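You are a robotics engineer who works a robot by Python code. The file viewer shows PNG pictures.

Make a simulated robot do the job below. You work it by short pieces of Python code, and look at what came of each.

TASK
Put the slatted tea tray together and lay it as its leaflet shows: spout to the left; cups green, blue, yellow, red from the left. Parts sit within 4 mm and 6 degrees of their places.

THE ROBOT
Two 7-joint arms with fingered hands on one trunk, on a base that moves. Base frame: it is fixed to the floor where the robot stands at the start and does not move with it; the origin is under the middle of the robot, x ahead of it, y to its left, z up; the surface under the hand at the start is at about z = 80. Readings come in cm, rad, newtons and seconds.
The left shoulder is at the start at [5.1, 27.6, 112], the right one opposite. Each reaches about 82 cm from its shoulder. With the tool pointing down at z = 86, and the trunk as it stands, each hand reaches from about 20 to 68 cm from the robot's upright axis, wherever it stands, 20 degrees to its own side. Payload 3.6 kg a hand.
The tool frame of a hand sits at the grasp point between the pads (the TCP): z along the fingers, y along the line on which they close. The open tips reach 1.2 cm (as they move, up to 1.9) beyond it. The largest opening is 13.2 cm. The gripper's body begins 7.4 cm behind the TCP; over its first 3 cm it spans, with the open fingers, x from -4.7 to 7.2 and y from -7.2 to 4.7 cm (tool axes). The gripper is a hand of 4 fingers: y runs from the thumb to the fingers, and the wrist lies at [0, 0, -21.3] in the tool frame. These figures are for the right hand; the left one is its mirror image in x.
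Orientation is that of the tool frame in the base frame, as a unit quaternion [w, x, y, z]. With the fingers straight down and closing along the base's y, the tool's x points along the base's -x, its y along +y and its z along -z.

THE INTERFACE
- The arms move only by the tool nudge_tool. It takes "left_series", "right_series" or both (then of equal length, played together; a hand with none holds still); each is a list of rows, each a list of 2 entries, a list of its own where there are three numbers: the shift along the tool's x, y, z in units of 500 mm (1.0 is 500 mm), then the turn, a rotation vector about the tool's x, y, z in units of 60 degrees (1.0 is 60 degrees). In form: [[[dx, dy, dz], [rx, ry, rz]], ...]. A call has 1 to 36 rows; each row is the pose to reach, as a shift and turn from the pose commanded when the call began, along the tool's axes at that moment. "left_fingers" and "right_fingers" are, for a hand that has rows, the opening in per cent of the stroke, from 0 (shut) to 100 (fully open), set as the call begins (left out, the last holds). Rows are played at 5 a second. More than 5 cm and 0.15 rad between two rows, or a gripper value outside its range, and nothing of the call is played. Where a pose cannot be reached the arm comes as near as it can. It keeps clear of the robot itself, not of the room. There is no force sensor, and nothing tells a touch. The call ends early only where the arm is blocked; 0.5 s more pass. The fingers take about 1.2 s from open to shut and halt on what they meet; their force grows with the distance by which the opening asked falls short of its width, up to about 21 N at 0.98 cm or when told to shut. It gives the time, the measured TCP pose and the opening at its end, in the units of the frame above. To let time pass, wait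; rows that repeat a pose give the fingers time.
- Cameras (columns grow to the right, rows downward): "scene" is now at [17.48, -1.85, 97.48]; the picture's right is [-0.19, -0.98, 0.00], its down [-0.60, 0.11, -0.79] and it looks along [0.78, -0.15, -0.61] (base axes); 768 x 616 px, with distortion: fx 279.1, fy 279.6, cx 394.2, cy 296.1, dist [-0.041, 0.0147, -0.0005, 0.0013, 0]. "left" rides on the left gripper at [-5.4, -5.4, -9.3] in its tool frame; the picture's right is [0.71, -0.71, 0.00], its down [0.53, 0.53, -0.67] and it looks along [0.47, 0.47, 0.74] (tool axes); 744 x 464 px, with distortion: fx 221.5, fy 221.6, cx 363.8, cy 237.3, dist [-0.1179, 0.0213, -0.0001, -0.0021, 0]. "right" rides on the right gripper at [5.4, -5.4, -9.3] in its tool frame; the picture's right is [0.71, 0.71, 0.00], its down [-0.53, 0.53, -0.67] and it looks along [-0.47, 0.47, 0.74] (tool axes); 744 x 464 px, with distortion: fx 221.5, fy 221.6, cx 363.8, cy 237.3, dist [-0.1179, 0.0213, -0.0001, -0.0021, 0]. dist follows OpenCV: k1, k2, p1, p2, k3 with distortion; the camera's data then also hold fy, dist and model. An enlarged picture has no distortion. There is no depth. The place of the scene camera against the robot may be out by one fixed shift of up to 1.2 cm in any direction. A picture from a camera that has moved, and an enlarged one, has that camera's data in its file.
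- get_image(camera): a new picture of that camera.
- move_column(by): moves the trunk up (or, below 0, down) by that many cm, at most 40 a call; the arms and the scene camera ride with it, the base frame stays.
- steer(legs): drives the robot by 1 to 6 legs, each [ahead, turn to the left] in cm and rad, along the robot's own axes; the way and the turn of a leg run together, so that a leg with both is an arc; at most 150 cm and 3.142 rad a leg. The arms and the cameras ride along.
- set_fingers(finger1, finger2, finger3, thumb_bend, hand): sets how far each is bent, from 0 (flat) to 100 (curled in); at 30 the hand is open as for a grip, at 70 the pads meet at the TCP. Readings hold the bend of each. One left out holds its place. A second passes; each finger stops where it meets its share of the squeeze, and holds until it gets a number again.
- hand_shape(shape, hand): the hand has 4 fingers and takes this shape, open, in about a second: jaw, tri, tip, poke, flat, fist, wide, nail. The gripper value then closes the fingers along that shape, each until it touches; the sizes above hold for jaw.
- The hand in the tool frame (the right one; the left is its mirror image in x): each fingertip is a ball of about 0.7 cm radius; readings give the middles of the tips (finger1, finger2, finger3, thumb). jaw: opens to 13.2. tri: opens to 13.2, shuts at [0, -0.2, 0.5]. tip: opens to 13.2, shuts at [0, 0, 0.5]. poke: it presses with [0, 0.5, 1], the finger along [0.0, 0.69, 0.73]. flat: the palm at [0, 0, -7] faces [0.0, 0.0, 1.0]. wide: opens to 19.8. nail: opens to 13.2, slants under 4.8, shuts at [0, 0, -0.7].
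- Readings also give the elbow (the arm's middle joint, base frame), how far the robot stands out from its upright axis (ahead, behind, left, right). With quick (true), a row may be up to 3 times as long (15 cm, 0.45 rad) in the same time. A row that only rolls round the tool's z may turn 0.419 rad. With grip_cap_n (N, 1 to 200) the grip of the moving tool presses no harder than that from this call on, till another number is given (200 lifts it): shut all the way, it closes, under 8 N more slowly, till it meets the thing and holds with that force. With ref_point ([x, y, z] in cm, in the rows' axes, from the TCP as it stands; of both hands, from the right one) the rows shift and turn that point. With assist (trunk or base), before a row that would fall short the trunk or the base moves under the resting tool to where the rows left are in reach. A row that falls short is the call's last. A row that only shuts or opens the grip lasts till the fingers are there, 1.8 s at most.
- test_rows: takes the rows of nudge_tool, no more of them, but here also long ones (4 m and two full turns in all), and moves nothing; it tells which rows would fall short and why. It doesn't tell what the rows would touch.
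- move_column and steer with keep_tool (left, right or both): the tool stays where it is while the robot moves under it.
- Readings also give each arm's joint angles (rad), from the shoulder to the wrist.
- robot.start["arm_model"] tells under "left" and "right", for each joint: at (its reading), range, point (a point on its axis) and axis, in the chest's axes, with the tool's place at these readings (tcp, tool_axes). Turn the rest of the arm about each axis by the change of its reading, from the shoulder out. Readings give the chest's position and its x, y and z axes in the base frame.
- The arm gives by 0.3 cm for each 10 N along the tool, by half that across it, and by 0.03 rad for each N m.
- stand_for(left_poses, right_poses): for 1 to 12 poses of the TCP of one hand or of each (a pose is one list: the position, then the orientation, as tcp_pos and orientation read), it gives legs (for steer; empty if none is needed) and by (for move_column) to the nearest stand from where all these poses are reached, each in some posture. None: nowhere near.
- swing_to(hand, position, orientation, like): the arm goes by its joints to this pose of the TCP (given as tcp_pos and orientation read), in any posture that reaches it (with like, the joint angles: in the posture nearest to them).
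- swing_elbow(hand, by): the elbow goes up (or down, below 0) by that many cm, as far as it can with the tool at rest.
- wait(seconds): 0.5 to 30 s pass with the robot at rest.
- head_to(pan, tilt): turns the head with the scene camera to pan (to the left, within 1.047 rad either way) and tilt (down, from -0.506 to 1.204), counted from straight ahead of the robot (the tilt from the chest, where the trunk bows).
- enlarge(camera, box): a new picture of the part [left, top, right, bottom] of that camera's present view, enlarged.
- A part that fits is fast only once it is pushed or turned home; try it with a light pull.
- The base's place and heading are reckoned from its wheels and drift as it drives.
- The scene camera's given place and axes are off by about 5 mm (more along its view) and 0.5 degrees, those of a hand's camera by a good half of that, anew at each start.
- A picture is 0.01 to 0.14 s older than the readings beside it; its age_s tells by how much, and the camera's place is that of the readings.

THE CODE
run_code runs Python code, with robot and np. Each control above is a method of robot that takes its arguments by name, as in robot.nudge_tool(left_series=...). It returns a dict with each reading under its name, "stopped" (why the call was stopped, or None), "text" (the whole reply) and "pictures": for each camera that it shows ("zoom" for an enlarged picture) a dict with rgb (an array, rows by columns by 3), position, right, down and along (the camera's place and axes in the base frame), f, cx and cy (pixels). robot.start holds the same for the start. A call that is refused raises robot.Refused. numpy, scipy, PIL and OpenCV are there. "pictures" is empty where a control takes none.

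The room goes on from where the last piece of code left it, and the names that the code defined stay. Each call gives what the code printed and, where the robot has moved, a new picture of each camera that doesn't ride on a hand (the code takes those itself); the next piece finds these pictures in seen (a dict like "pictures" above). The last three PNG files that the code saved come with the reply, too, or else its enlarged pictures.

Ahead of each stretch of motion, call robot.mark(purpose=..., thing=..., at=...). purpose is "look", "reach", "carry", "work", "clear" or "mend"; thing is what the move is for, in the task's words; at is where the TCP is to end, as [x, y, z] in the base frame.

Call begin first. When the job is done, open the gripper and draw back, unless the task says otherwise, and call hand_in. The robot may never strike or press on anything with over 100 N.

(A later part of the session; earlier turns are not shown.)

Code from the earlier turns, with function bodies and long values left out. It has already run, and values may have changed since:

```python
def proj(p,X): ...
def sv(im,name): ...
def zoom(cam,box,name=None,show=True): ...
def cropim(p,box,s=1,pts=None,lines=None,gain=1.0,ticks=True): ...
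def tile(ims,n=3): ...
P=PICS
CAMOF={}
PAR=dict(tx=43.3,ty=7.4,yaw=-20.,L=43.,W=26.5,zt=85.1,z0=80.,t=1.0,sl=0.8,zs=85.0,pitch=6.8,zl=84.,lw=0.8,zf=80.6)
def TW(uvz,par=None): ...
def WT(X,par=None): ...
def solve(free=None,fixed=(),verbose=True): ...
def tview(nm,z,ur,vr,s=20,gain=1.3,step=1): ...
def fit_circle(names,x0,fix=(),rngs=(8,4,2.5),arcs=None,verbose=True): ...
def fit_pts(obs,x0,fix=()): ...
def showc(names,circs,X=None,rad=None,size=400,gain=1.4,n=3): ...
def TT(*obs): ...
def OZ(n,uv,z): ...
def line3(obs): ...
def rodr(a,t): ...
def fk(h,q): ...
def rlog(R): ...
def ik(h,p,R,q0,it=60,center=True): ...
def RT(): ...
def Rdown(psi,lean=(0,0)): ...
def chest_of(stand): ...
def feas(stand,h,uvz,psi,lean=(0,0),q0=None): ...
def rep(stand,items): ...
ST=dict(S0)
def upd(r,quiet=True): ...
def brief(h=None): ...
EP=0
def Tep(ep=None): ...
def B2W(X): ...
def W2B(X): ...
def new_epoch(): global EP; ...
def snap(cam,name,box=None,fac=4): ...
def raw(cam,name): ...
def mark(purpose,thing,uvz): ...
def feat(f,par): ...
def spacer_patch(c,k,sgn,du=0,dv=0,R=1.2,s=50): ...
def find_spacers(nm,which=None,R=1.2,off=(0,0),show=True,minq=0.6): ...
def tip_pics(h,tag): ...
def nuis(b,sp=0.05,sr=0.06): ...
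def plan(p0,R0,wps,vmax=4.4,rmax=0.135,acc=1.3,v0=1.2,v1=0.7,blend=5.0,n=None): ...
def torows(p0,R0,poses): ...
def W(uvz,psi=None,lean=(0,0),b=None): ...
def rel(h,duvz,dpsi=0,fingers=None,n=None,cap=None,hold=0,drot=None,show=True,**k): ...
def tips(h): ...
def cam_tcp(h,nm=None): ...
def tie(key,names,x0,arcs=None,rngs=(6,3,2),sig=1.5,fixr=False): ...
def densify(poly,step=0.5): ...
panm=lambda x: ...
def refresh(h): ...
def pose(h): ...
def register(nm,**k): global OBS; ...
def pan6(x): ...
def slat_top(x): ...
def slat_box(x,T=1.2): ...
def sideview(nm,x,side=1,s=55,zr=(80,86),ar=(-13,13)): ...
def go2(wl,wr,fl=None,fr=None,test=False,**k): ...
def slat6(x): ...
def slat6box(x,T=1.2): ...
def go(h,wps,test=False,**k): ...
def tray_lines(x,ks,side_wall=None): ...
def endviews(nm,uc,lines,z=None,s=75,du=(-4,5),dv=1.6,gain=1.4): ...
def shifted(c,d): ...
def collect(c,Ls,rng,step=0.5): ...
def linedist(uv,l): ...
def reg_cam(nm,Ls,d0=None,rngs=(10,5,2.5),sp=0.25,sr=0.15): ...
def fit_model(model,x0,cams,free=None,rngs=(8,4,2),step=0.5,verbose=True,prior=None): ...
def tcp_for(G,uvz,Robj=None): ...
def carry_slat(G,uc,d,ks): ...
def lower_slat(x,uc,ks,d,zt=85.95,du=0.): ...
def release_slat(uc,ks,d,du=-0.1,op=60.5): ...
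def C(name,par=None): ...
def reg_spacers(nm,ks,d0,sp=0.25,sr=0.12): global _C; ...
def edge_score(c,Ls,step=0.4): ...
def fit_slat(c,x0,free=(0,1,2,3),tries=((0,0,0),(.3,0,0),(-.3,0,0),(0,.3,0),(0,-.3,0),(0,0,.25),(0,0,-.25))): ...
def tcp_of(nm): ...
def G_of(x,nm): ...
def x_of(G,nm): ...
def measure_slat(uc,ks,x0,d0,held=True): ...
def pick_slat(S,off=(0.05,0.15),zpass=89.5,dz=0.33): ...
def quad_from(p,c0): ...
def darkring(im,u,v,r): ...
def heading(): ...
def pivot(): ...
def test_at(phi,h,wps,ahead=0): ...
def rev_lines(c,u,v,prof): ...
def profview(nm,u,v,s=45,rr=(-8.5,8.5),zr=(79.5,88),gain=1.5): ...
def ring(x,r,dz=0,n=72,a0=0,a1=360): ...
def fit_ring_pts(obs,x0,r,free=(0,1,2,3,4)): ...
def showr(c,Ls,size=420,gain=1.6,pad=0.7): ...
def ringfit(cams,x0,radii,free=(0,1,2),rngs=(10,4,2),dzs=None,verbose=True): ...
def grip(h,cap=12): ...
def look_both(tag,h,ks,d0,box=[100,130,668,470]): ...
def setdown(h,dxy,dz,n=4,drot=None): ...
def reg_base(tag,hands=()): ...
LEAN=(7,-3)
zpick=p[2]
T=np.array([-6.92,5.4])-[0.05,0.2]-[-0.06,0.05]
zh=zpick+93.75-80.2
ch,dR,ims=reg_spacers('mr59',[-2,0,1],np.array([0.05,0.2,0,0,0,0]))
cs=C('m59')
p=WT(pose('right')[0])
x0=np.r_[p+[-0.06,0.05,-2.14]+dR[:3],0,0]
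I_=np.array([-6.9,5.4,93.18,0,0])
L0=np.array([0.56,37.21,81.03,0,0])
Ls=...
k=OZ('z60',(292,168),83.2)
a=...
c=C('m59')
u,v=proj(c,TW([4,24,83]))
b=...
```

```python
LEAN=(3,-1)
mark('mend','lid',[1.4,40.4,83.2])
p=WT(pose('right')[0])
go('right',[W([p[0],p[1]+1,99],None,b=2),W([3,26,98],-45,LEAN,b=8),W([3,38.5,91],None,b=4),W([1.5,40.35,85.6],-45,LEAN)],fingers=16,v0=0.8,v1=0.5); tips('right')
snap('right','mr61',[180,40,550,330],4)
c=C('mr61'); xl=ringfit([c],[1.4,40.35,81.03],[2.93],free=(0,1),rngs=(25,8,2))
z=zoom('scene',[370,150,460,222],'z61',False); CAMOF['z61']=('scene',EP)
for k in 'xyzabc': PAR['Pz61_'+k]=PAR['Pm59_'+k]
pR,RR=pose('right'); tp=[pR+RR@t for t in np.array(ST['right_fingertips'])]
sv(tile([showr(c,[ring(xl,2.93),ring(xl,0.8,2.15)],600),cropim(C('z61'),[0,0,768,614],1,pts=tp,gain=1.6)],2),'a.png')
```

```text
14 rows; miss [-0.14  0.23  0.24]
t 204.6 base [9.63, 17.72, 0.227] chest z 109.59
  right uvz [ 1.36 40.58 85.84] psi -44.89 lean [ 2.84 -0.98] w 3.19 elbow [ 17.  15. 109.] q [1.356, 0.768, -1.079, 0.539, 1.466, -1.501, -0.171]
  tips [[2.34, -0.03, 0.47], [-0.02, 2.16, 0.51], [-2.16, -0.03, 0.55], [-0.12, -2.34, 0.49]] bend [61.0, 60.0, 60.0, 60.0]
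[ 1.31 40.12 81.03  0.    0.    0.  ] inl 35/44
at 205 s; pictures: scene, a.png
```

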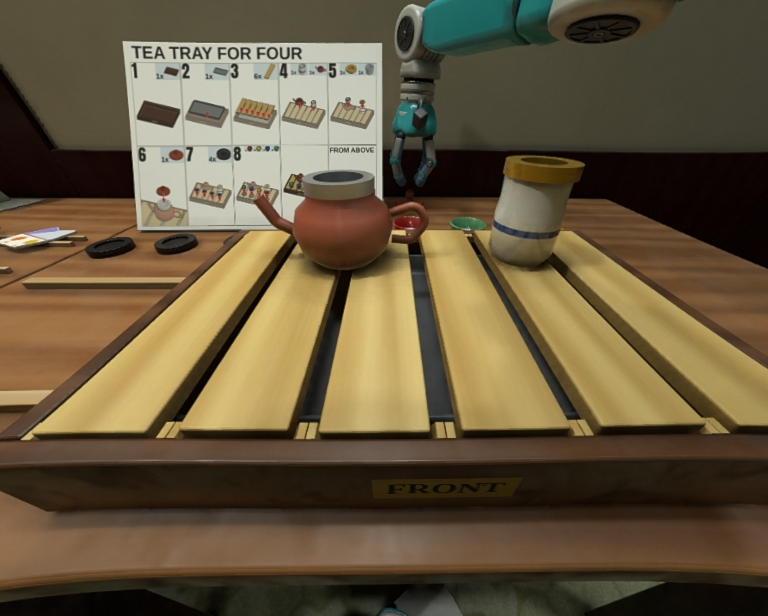

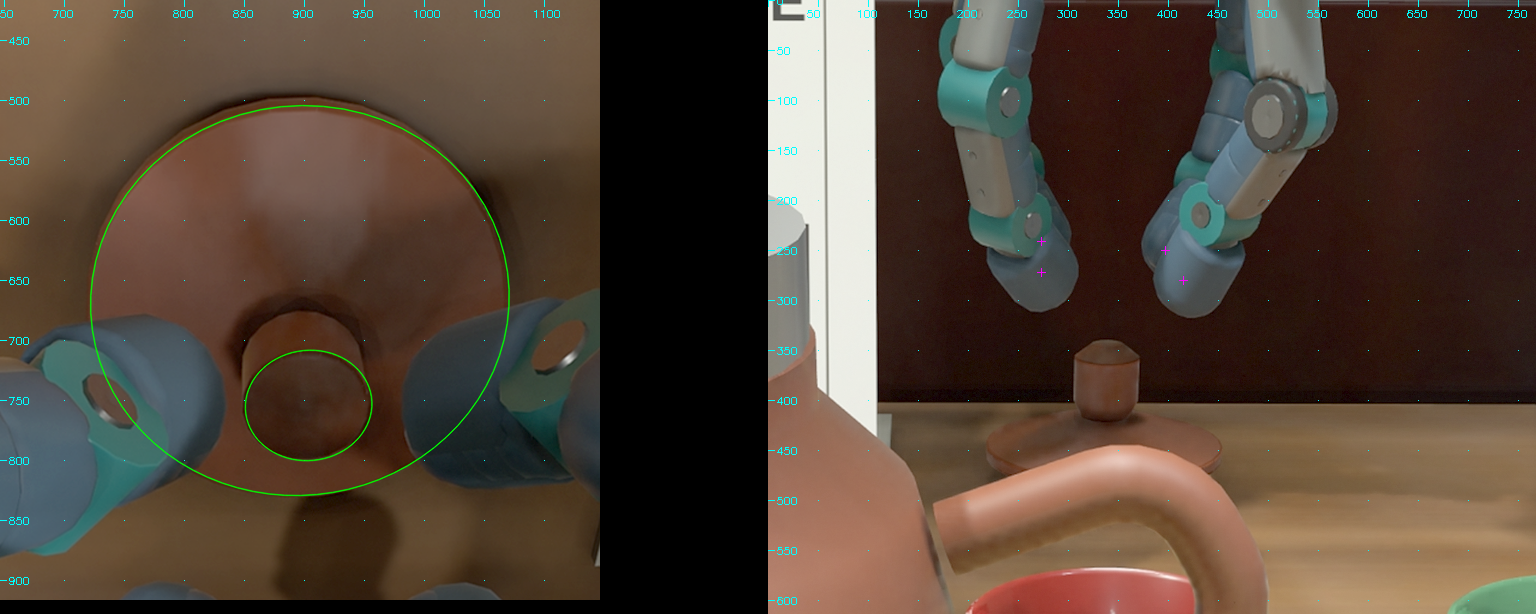

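```python
print(brief())
```

```text
t 204.6 base [9.63, 17.72, 0.227] chest z 109.59
  left uvz [-56.1  -23.81  99.88] psi -2.85 lean [ 0.1  -0.01] w 7.6 elbow [-53. -53. 120.] q [1.497, 1.597, -1.251, 1.861, -1.295, 1.607, -1.609]
  right uvz [ 1.36 40.58 85.84] psi -44.89 lean [ 2.84 -0.98] w 3.19 elbow [ 17.  15. 109.] q [1.356, 0.768, -1.079, 0.539, 1.466, -1.501, -0.171]
None
at 205 s; pictures: none, as the robot has not moved
```

```python
snap('right','mr62',[150,60,600,400],3)
snap('scene','m62',[250,150,520,400],5)
print(P['mr62']['rgb'].shape,P['m62']['rgb'].shape)
from PIL import Image
a=Image.fromarray(P['mr62']['rgb']); b=Image.fromarray(P['m62']['rgb'])
a.save('a.png'); b.save('b.png')
tips('right')
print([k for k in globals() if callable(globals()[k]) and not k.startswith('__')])
```

```text
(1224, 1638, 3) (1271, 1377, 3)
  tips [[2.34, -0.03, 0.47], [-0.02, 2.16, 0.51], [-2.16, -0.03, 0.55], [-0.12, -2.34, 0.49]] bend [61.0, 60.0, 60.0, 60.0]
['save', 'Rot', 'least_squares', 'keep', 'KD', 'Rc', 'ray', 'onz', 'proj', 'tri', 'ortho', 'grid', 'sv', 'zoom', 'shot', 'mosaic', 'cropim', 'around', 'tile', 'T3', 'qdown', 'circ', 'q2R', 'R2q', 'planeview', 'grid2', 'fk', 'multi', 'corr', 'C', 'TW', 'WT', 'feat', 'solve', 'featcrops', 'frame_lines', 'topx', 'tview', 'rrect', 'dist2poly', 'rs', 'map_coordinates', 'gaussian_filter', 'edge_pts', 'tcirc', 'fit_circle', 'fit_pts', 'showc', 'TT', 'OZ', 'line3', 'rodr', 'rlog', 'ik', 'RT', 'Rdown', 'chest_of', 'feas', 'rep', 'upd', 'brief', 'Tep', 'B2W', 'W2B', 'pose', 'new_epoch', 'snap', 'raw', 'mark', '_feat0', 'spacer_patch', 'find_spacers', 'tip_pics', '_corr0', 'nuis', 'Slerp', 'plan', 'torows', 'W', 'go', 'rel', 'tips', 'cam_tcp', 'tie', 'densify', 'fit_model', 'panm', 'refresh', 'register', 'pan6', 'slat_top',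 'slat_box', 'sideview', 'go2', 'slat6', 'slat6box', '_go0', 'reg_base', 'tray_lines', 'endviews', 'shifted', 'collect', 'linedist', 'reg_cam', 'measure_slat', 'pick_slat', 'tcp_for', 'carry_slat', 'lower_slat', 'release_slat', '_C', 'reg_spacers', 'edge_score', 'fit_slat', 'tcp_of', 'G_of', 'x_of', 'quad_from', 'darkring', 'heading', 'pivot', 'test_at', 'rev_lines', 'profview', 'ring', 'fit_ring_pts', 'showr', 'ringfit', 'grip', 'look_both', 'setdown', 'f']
at 205 s; pictures: a.png, b.png
```

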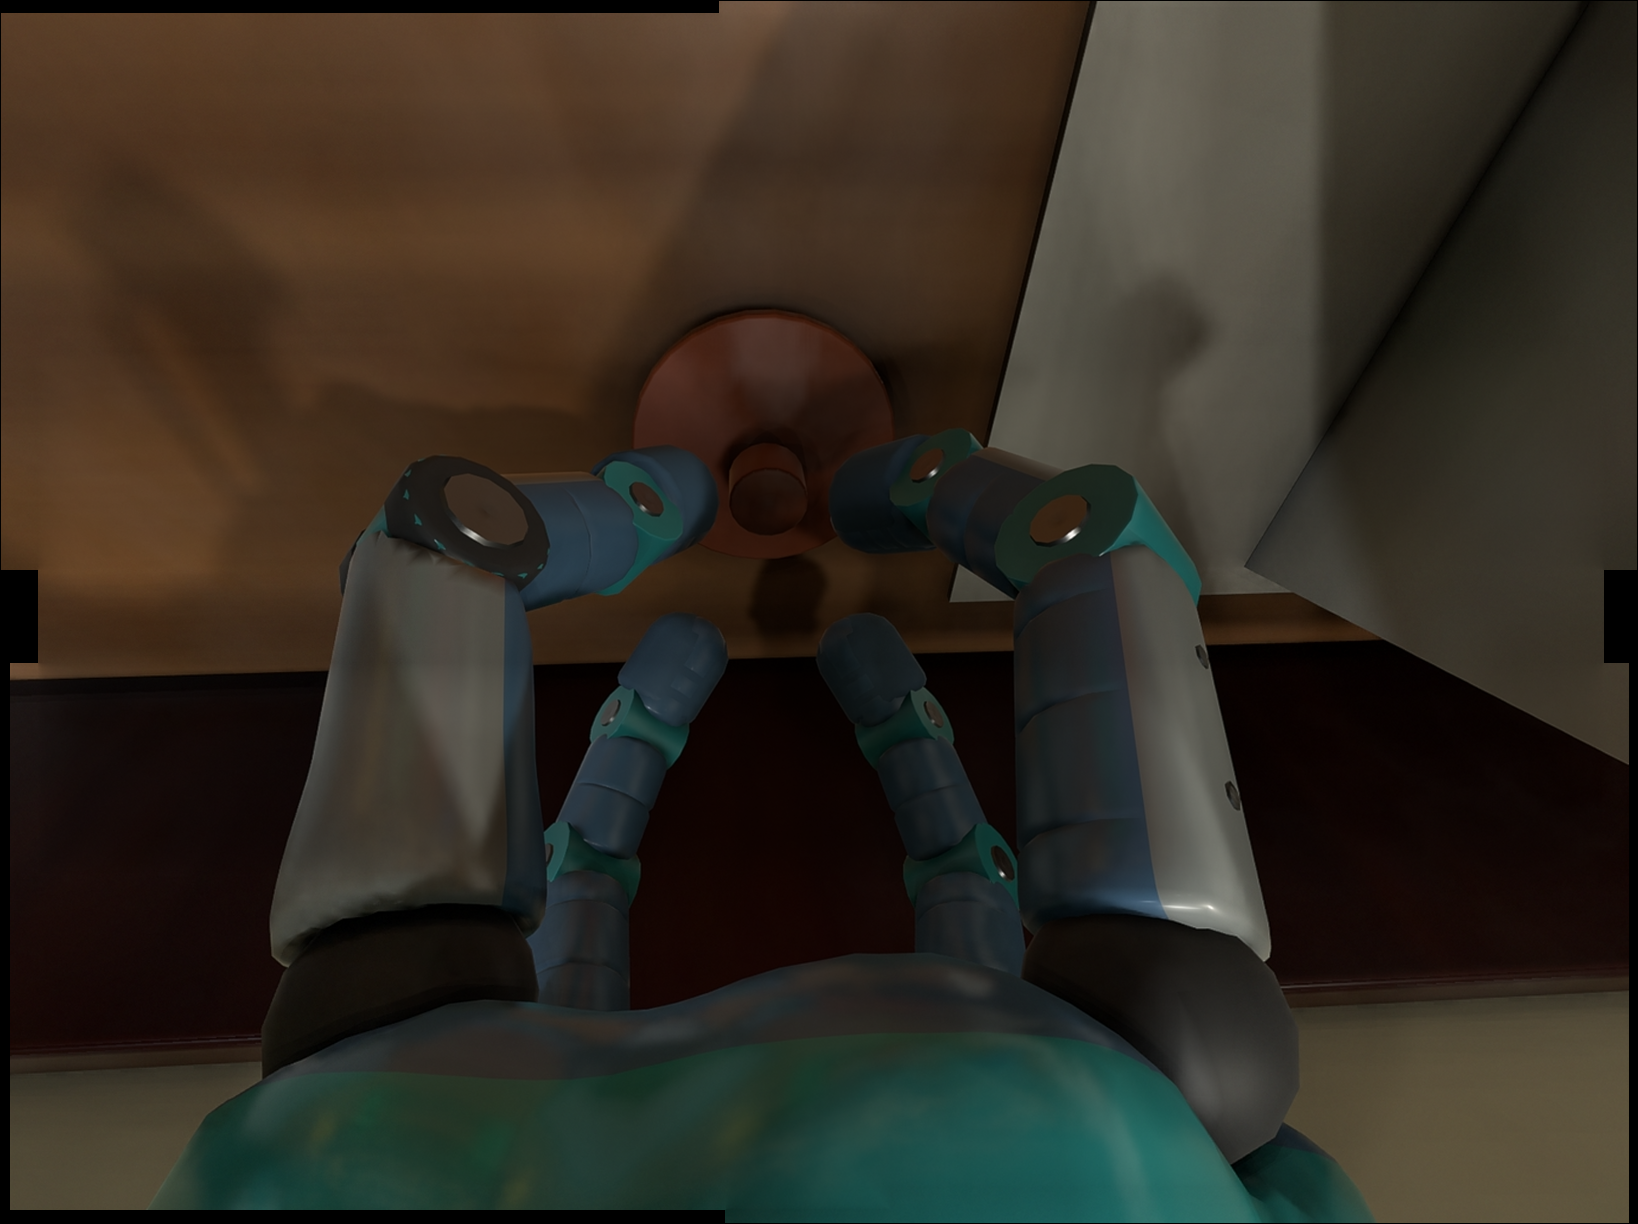

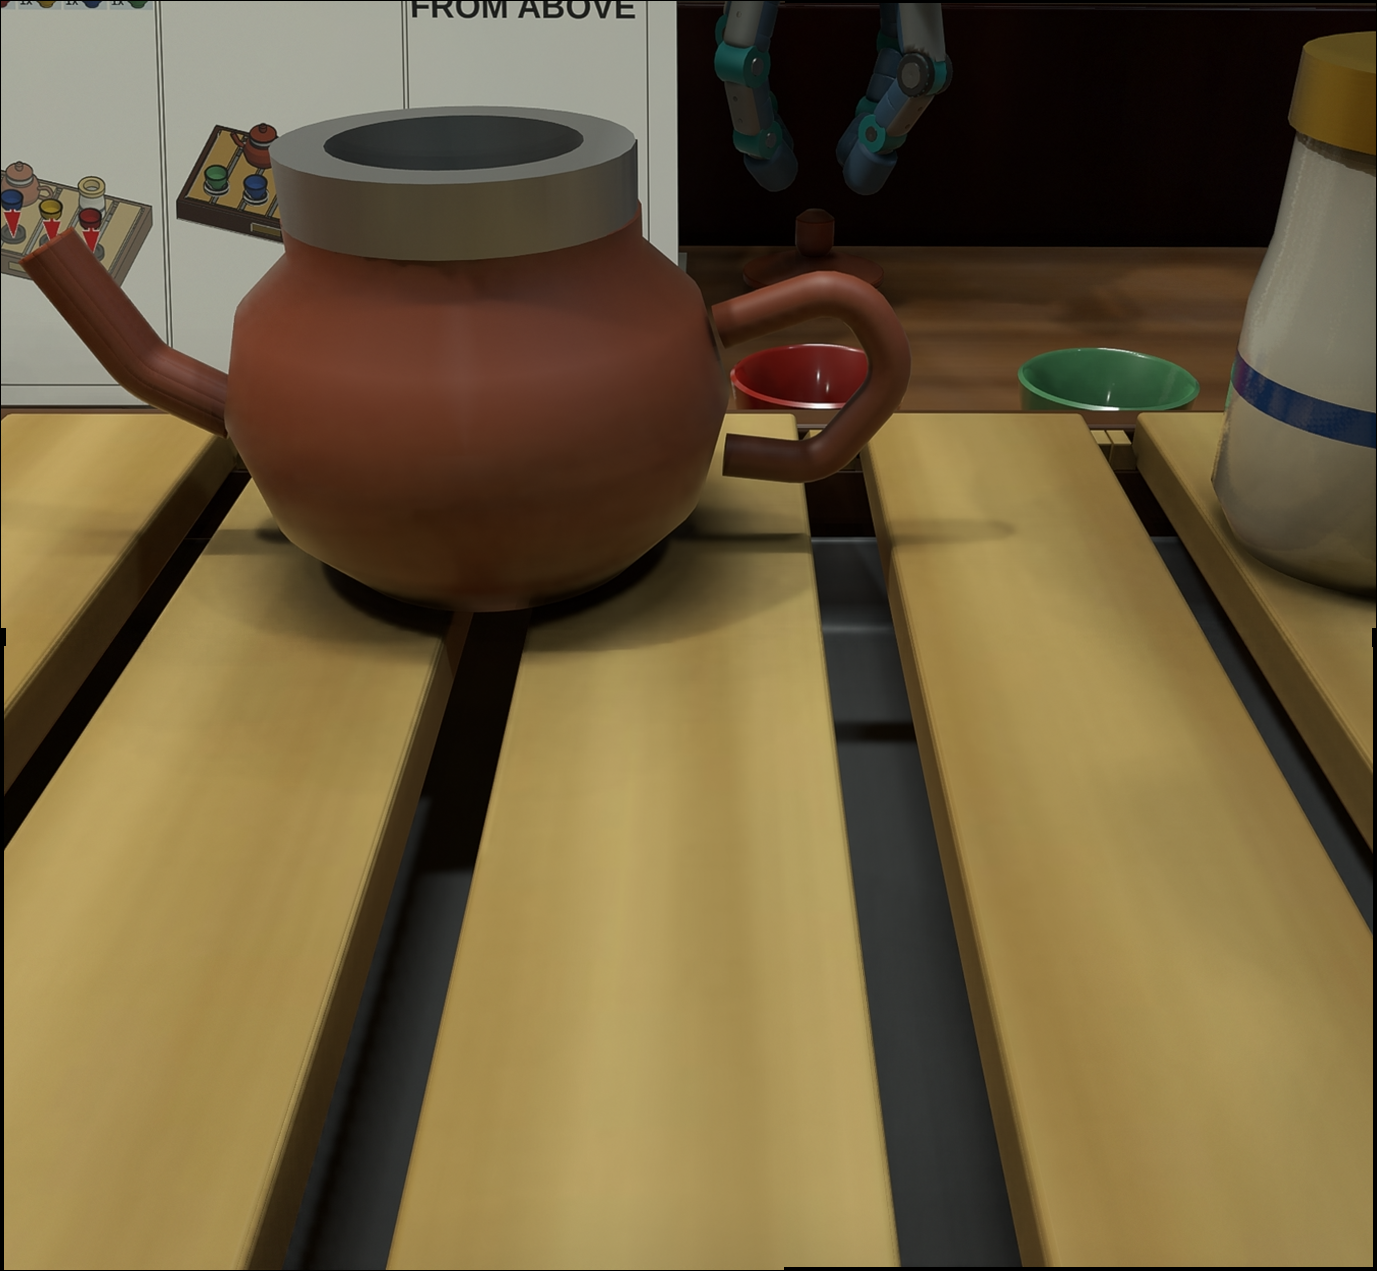

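```python
mark('mend','lid',[1.28,40.27,83.15])
p=WT(pose('right')[0])
setdown('right',[1.27-p[0],40.27-p[1]],83.15-p[2],n=4)
snap('right','mr63',[250,100,500,320],4)
Image.fromarray(P['mr63']['rgb']).save('a.png')
snap('scene','m63',[360,160,460,240],6)
Image.fromarray(P['m63']['rgb']).save('b.png')
tips('right')
```

```text
miss [ 0.13 -0.07 -0.09]
t 205.9 base [9.63, 17.72, 0.227] chest z 109.59
  right uvz [ 1.4  40.2  83.06] psi -44.92 lean [ 2.76 -1.03] w 3.19 elbow [ 17.  15. 107.] q [1.306, 0.759, -1.072, 0.56, 1.456, -1.457, -0.157]
  tips [[2.34, -0.03, 0.47], [-0.02, 2.16, 0.51], [-2.16, -0.03, 0.55], [-0.12, -2.34, 0.49]] bend [61.0, 60.0, 60.0, 60.0]
at 206 s; pictures: scene, a.png, b.png
```

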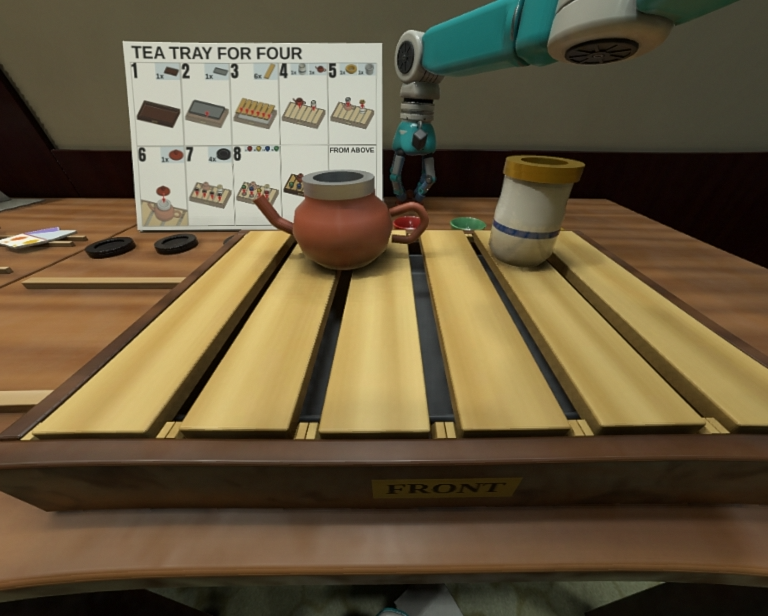

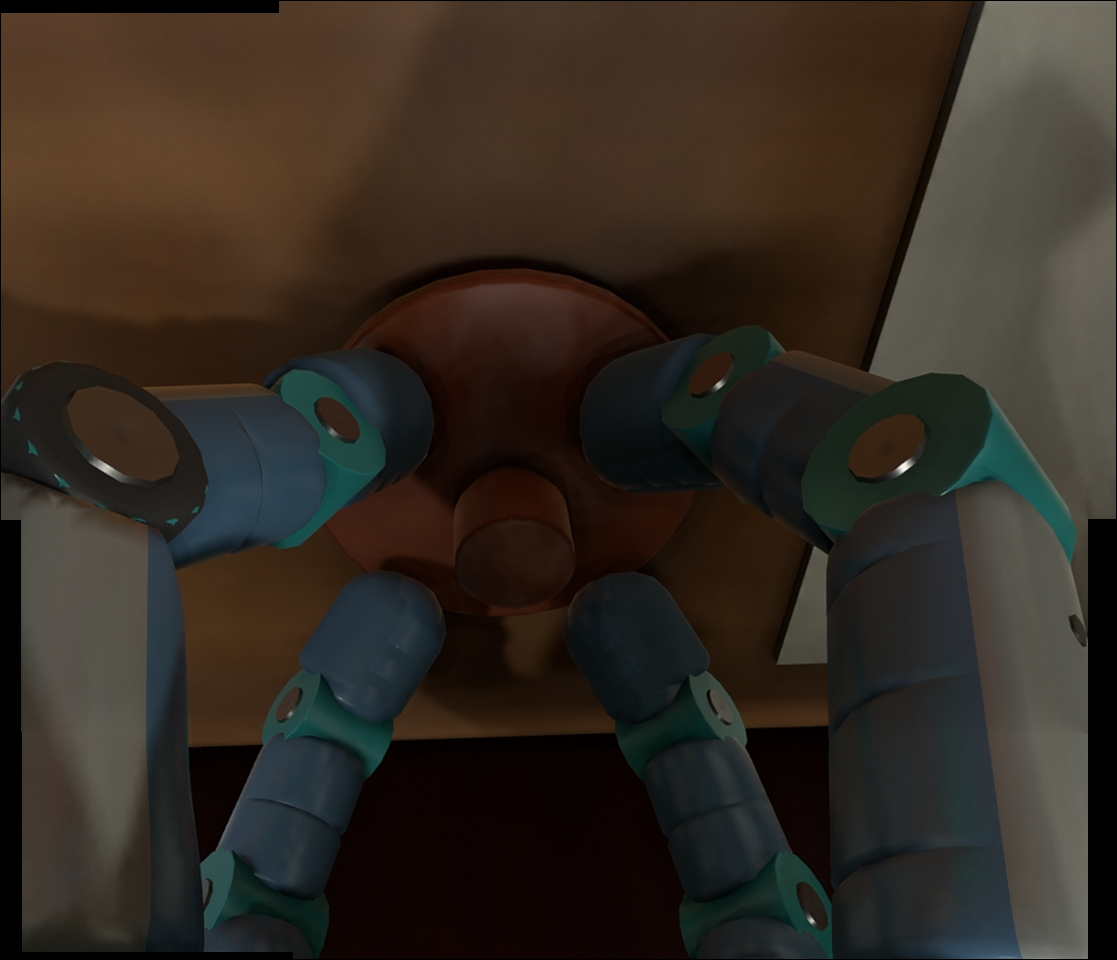

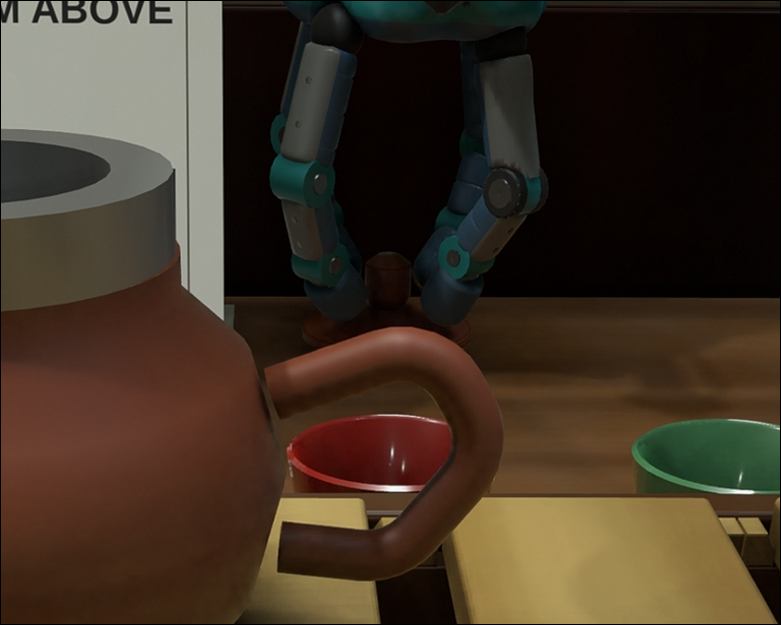

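```python
rel('right',[-0.12,0.0,0.08],fingers=4.7,n=3,cap=10)
tips('right')
snap('right','mr64',[250,100,500,320],4)
Image.fromarray(P['mr64']['rgb']).save('a.png')
snap('scene','m64',[360,160,460,240],6)
Image.fromarray(P['m64']['rgb']).save('b.png')
```

```text
3 rows; miss [ 0.03 -0.   -0.12]
t 207.7 base [9.63, 17.72, 0.227] chest z 109.59
  right uvz [ 1.31 40.2  83.02] psi -44.91 lean [ 2.8  -1.04] w 1.53 elbow [ 17.  15. 107.] q [1.306, 0.761, -1.072, 0.567, 1.454, -1.457, -0.152]
  tips [[1.34, 0.0, 0.48], [-0.04, 1.27, 0.54], [-1.27, 0.04, 0.38], [0.05, -1.21, 0.44]] bend [67.0, 67.0, 67.0, 65.0]
at 208 s; pictures: scene, a.png, b.png
```

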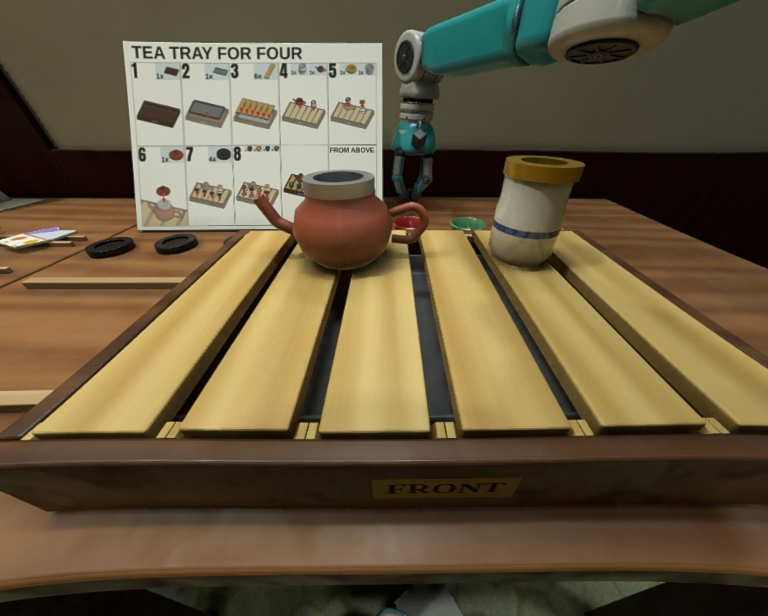

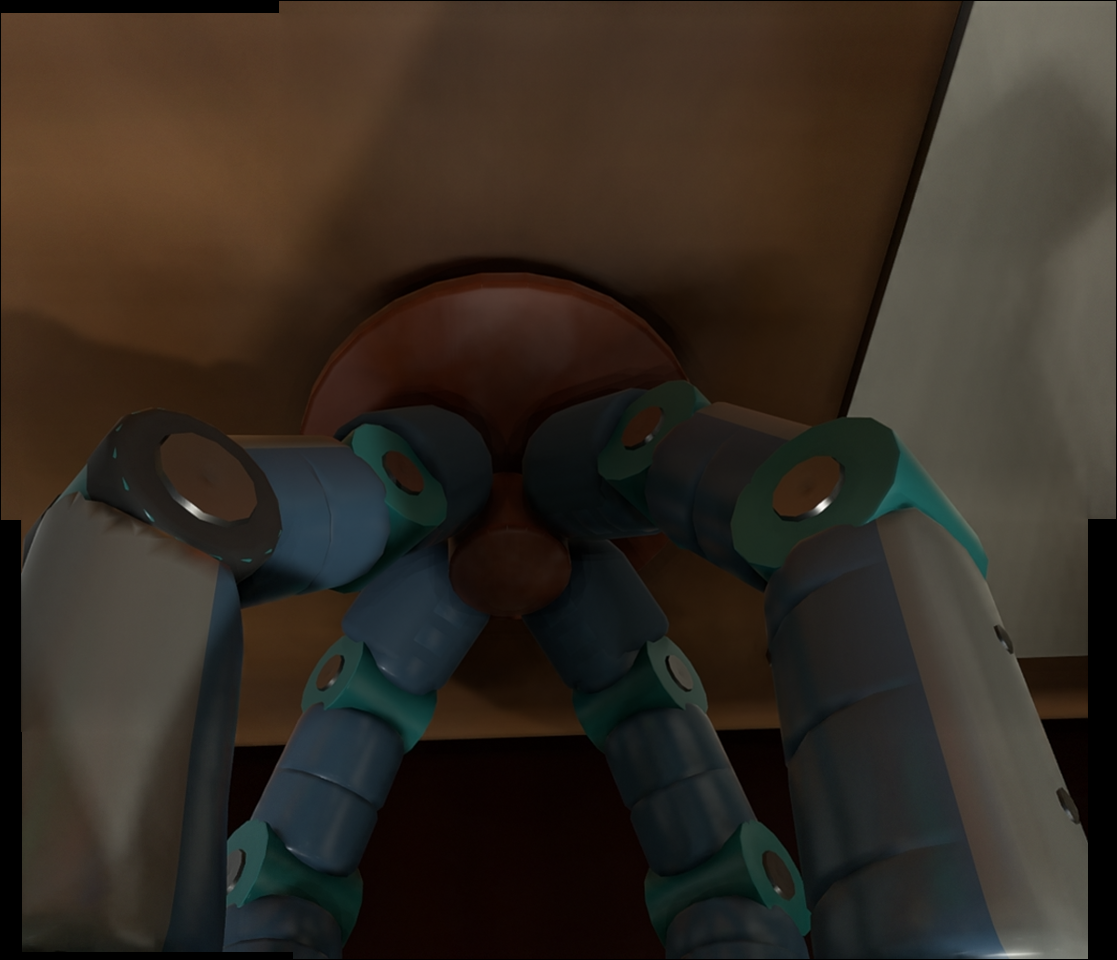

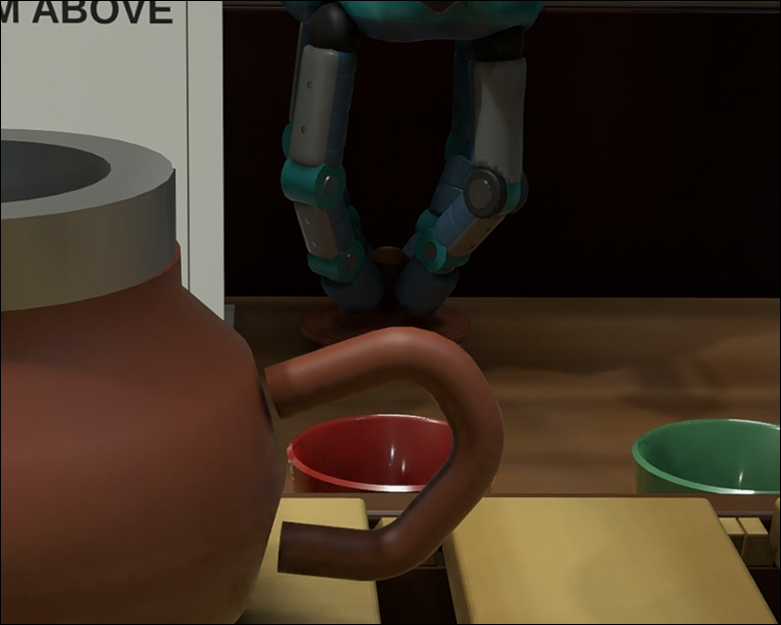

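```python
mark('mend','lid',[1.3,40.0,85.0])
rel('right',[0.0,-0.2,2.0],n=4)
tips('right')
snap('right','mr65',[250,100,500,320],4)
snap('scene','m65',[360,160,460,240],6)
a=P['mr64']['rgb'][200:700,250:780]; b=P['mr65']['rgb'][200:700,250:780]
g=lambda im:(255*(im/255.)**(1/1.6)).astype('u1')
Image.fromarray(np.hstack([g(a),g(b)])).save('a.png')
Image.fromarray(g(P['m65']['rgb'])).save('b.png')
```

```text
4 rows; miss [-0.12  0.04  0.03]
t 208.9 base [9.63, 17.72, 0.229] chest z 109.59
  right uvz [ 1.19 40.04 85.05] psi -44.85 lean [ 2.8  -1.03] w 1.53 elbow [ 18.  15. 108.] q [1.323, 0.792, -1.061, 0.621, 1.454, -1.496, -0.122]
  tips [[1.34, 0.0, 0.48], [-0.04, 1.27, 0.54], [-1.27, 0.04, 0.38], [0.05, -1.21, 0.44]] bend [67.0, 67.0, 67.0, 65.0]
at 209 s; pictures: scene, a.png, b.png
```

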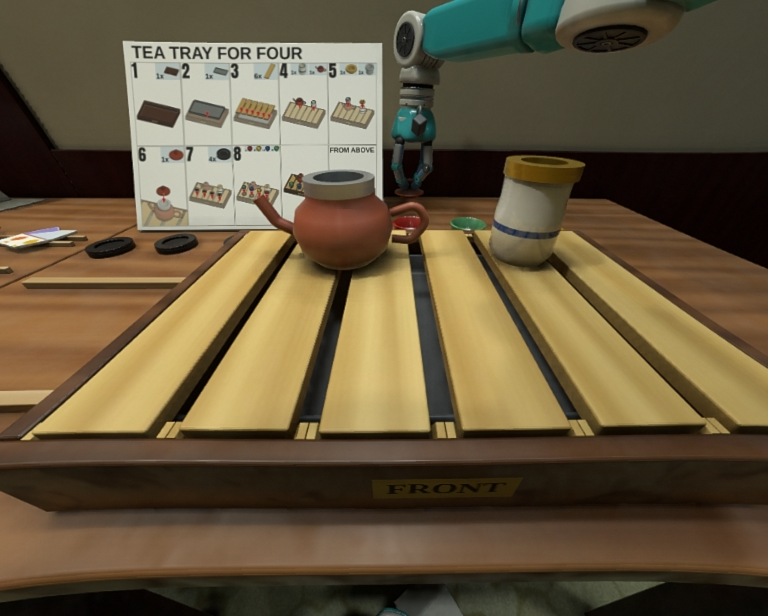

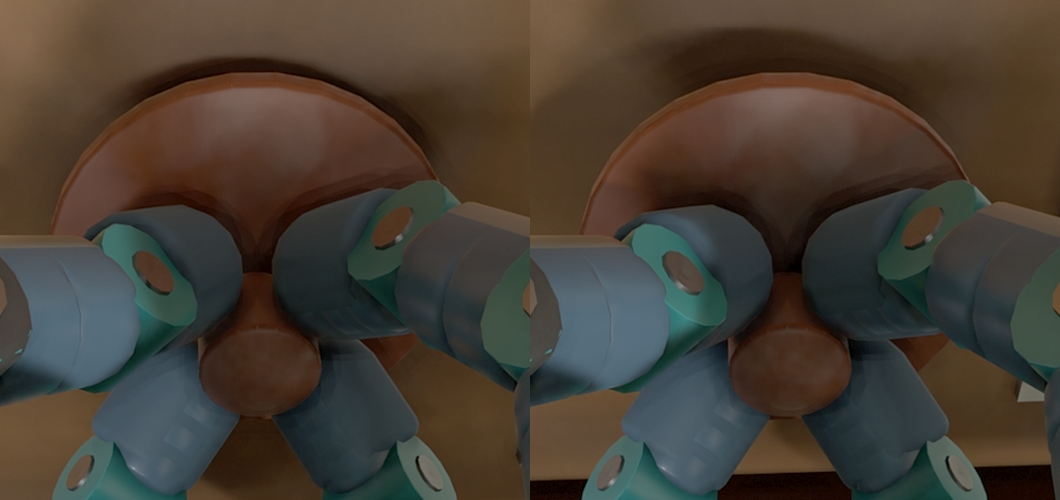

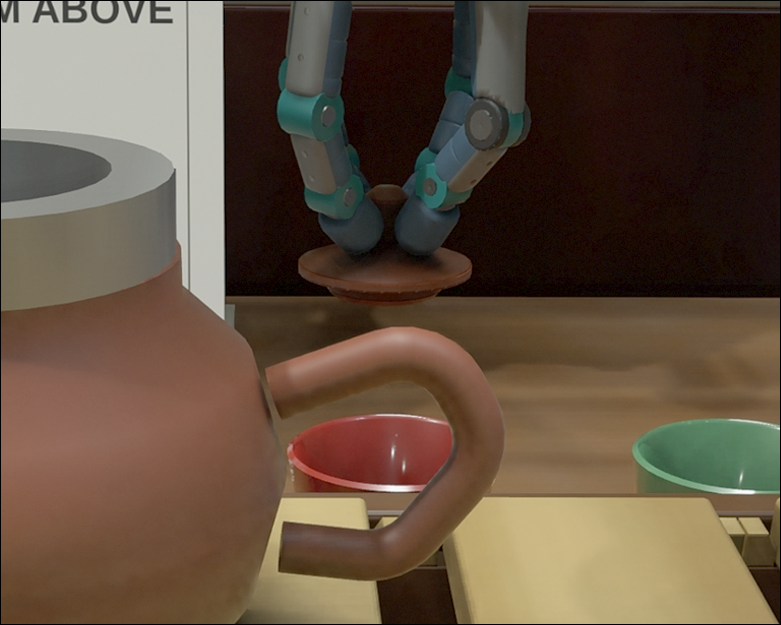

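```python
cr=C('mr65')
x=ringfit([cr],[1.2,40.0,83.1,0,0,0],[2.93],free=(0,1,2))
print(x)
x=x[0] if isinstance(x,tuple) else x
sv(tile([showr(cr,[ring(x,2.93,0)],500),showr(C('m65'),[ring(x,2.93,0)],500)],2),'a.png')
wps=[W([1.8,35,91],-45,(2.8,-1)),W([1.0,22,98.5],-45,(2.8,-1)),W([-6.3,6.5,98.6],-45,(2.8,-1)),W([-6.95,5.2,96.7],-45,(2.8,-1))]
go('right',wps,test=True)
```

```text
[ 1.12 39.94 83.09  0.    0.    0.  ] inl 22/30
[ 1.116 39.945 83.091  0.     0.     0.   ]
13 rows: every row is in reach
at 209 s; pictures: scene, a.png
```

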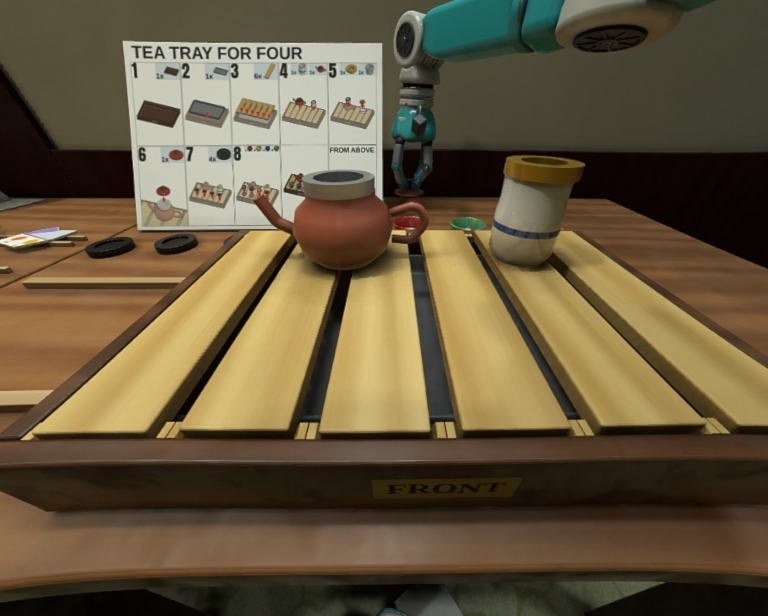

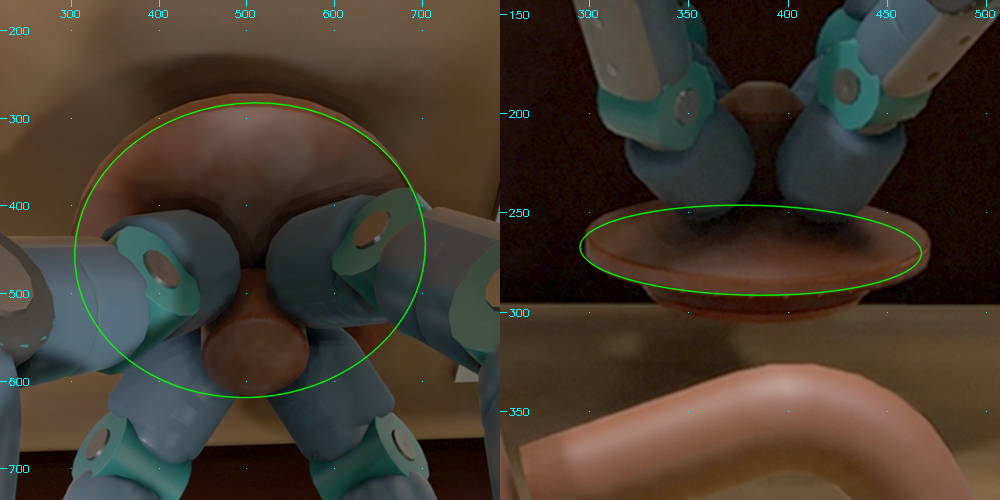

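```python
mark('carry','lid',[-6.9,5.3,95.45])
wps=[W([2.2,35,91],-45,(2.8,-1)),W([1.5,22,98.5],-45,(2.8,-1)),W([-6.3,6.8,98.6],-45,(2.8,-1)),W([-6.9,5.3,96.7],-45,(2.8,-1))]
go('right',wps,vmax=3.3,acc=0.7,v0=0.9,v1=0.6)
tips('right')
ch,cs,d,ims=look_both('66','right',[0,1],[0.05,0.18,0,0,0,0])
snap('scene','m66z',[280,110,400,210],6)
sv(tile([Image.fromarray(g(P['mr66']['rgb'])).resize((1100,550)),Image.fromarray(g(P['m66z']['rgb']))],1),'a.png')
```

```text
17 rows; miss [-0.06 -0.04 -0.09]
t 212.8 base [9.63, 17.72, 0.229] chest z 110.13
  right uvz [-6.96  5.26 96.61] psi -44.95 lean [ 2.86 -0.98] w 1.38 elbow [ 20.  15. 113.] q [1.443, 0.93, -1.033, 2.086, 1.662, -1.682, 1.264]
  tips [[1.34, 0.0, 0.48], [-0.04, 1.27, 0.54], [-1.27, 0.04, 0.38], [0.02, -1.24, 0.49]] bend [67.0, 67.0, 67.0, 66.0]
mr66 camera offset [-0.03  0.08  0.03  0.01  0.    0.01] marks 2 res 0.3
Traceback (most recent call last):
  File "code101", line 7, in <module>
    sv(tile([Image.fromarray(g(P['mr66']['rgb'])).resize((1100,550)),Image.fromarray(g(P['m66z']['rgb']))],1),'a.png')
       ~~~~^^^^^^^^^^^^^^^^^^^^^^^^^^^^^^^^^^^^^^^^^^^^^^^^^^^^^^^^^^^^^^^^^^^^^^^^^^^^^^^^^^^^^^^^^^^^^^^^^^
  File "code8", line 35, in tile
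    h=max(i.shape[0] for i in ims); w=max(i.shape[1] for i in ims)
  File "code8", line 35, in <genexpr>
    h=max(i.shape[0] for i in ims); w=max(i.shape[1] for i in ims)
          ^^^^^^^
AttributeError: 'Image' object has no attribute 'shape'. Did you mean: 'save'?
at 213 s; pictures: scene, 1435_zoom.png, 1436_zoom.png, 1437_zoom.png
```

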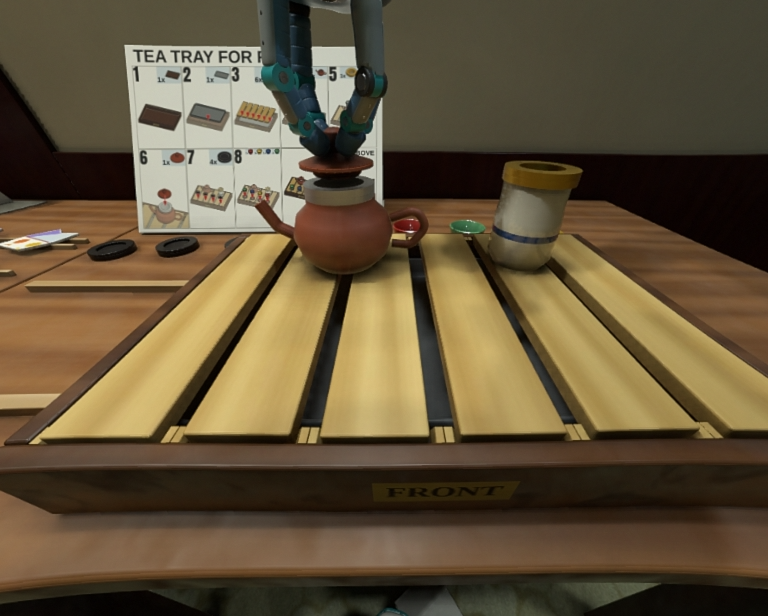

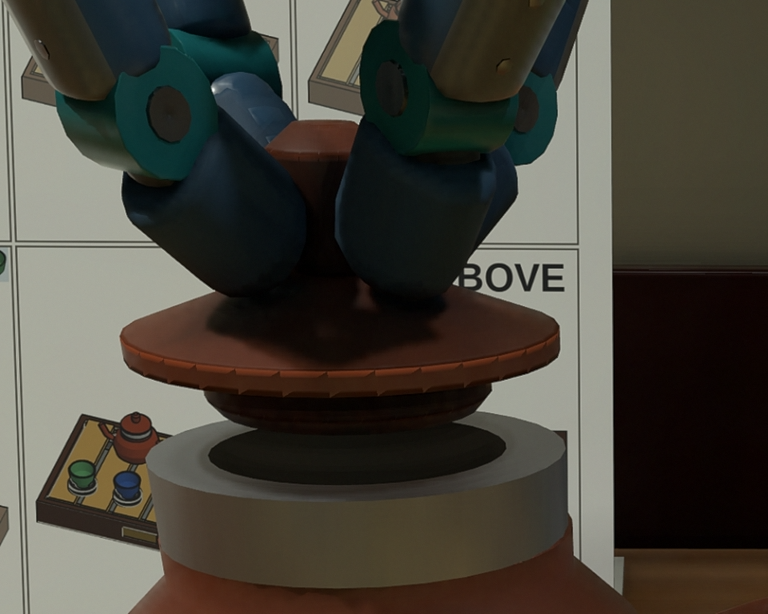

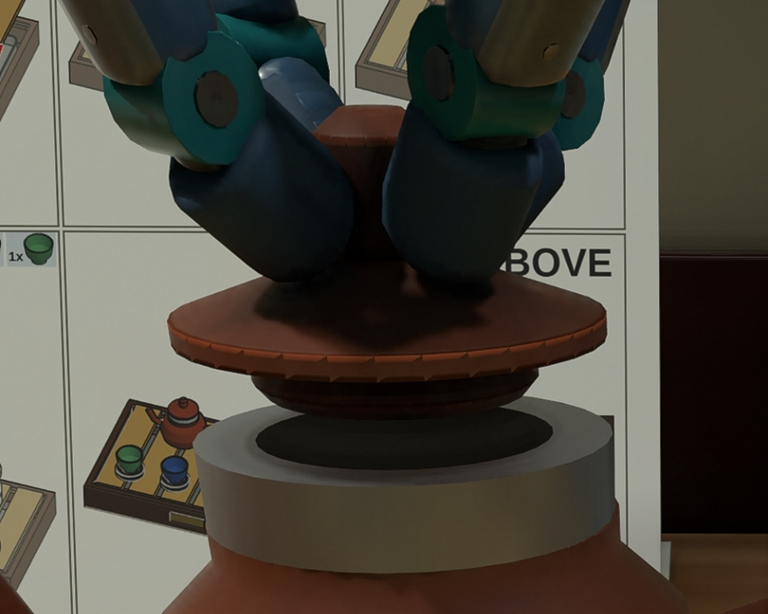

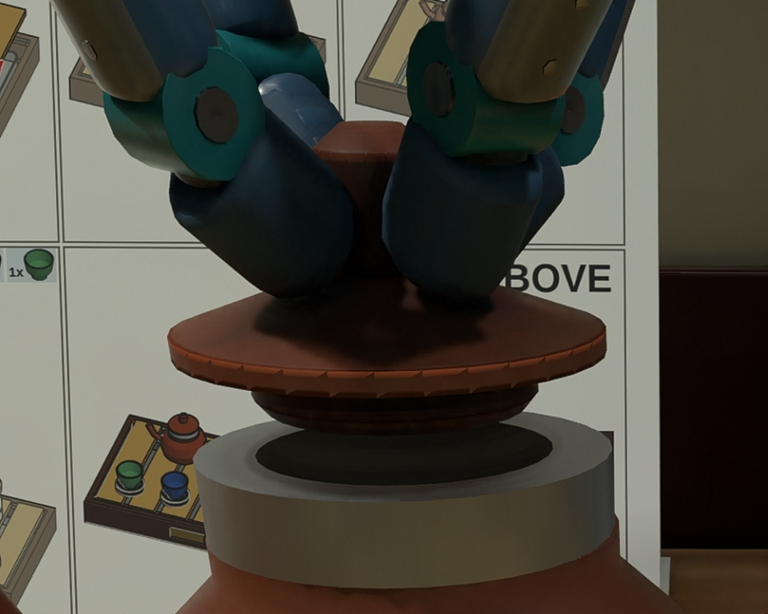

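```python
xl=ringfit([ch,cs],[-7.03,5.2,94.65,0,0,0],[2.93],free=(0,1,2,3,4),rngs=(6,3,2))
xi=ringfit([cs],[-6.9,5.4,93.18,0,0,0],[2.05,2.94],free=(0,1,2),rngs=(5,3,2))
Ls=[ring(xl,2.93),ring(xl,2.93,-0.28),ring(xi,2.94),ring(xi,2.05)]
sv(tile([showr(ch,Ls,700),showr(cs,Ls,700)],2),'a.png')
```

```text
[-7.    5.19 94.74 -0.18  0.18  0.  ] inl 55/77
[-6.86  5.23 93.22  0.    0.    0.  ] inl 91/104
at 213 s; pictures: a.png
```

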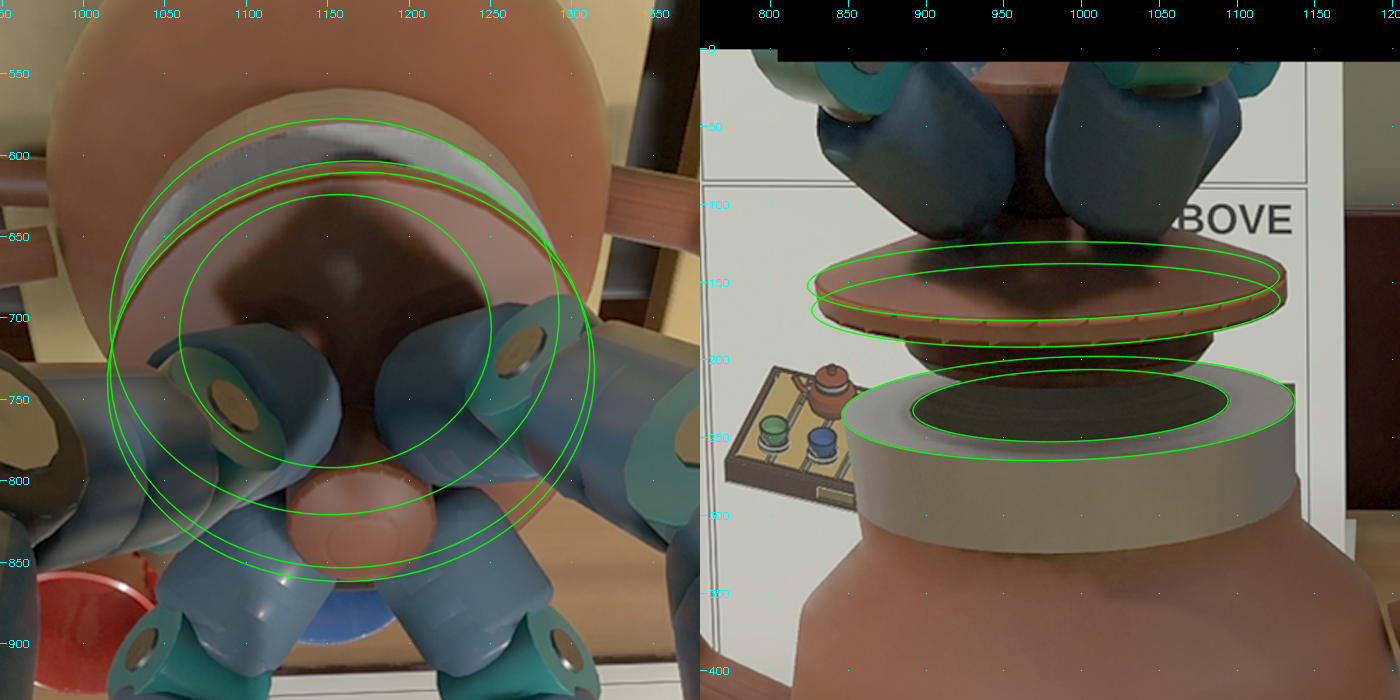

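```python
xi_h=fit_model(lambda x:[ring(x,2.94,a0=200,a1=340)],[-6.86,5.33,93.2,0,0,0],[ch],free=(0,1),rngs=(6,3,2),step=0.15)
xl_h=fit_model(lambda x:[ring(x,2.93,-0.28,a0=200,a1=340)],[-7.0,5.2,94.72,0,0,0],[ch],free=(0,1),rngs=(4,3,2),step=0.15)
xi_b=ringfit([ch,cs],[-6.86,5.3,93.2,0,0,0],[2.94],free=(0,1,2),rngs=(5,3,2))
xl_s=fit_model(lambda x:[ring(x,2.93,-0.28,a0=190,a1=350),ring(x,2.93,0,a0=170,a1=370)],[-7.0,5.2,94.72,0,0,0],[cs],free=(0,2),rngs=(6,3,2),step=0.15)
Ls=[ring(xl_h,2.93,-0.28),ring(xi_h,2.94)]
sv(tile([showr(ch,Ls,700),showr(cs,[ring(xl_s,2.93),ring(xl_s,2.93,-0.28),ring(xi_b,2.94)],700)],2),'a.png')
```

```text
[-6.97  5.29 93.2   0.    0.    0.  ] inl 46/47
[-7.    5.22 94.72  0.    0.    0.  ] inl 37/46
[-6.9   5.35 93.19  0.    0.    0.  ] inl 61/82
[-6.91  5.2  94.76  0.    0.    0.  ] inl 68/94
at 213 s; pictures: a.png
```

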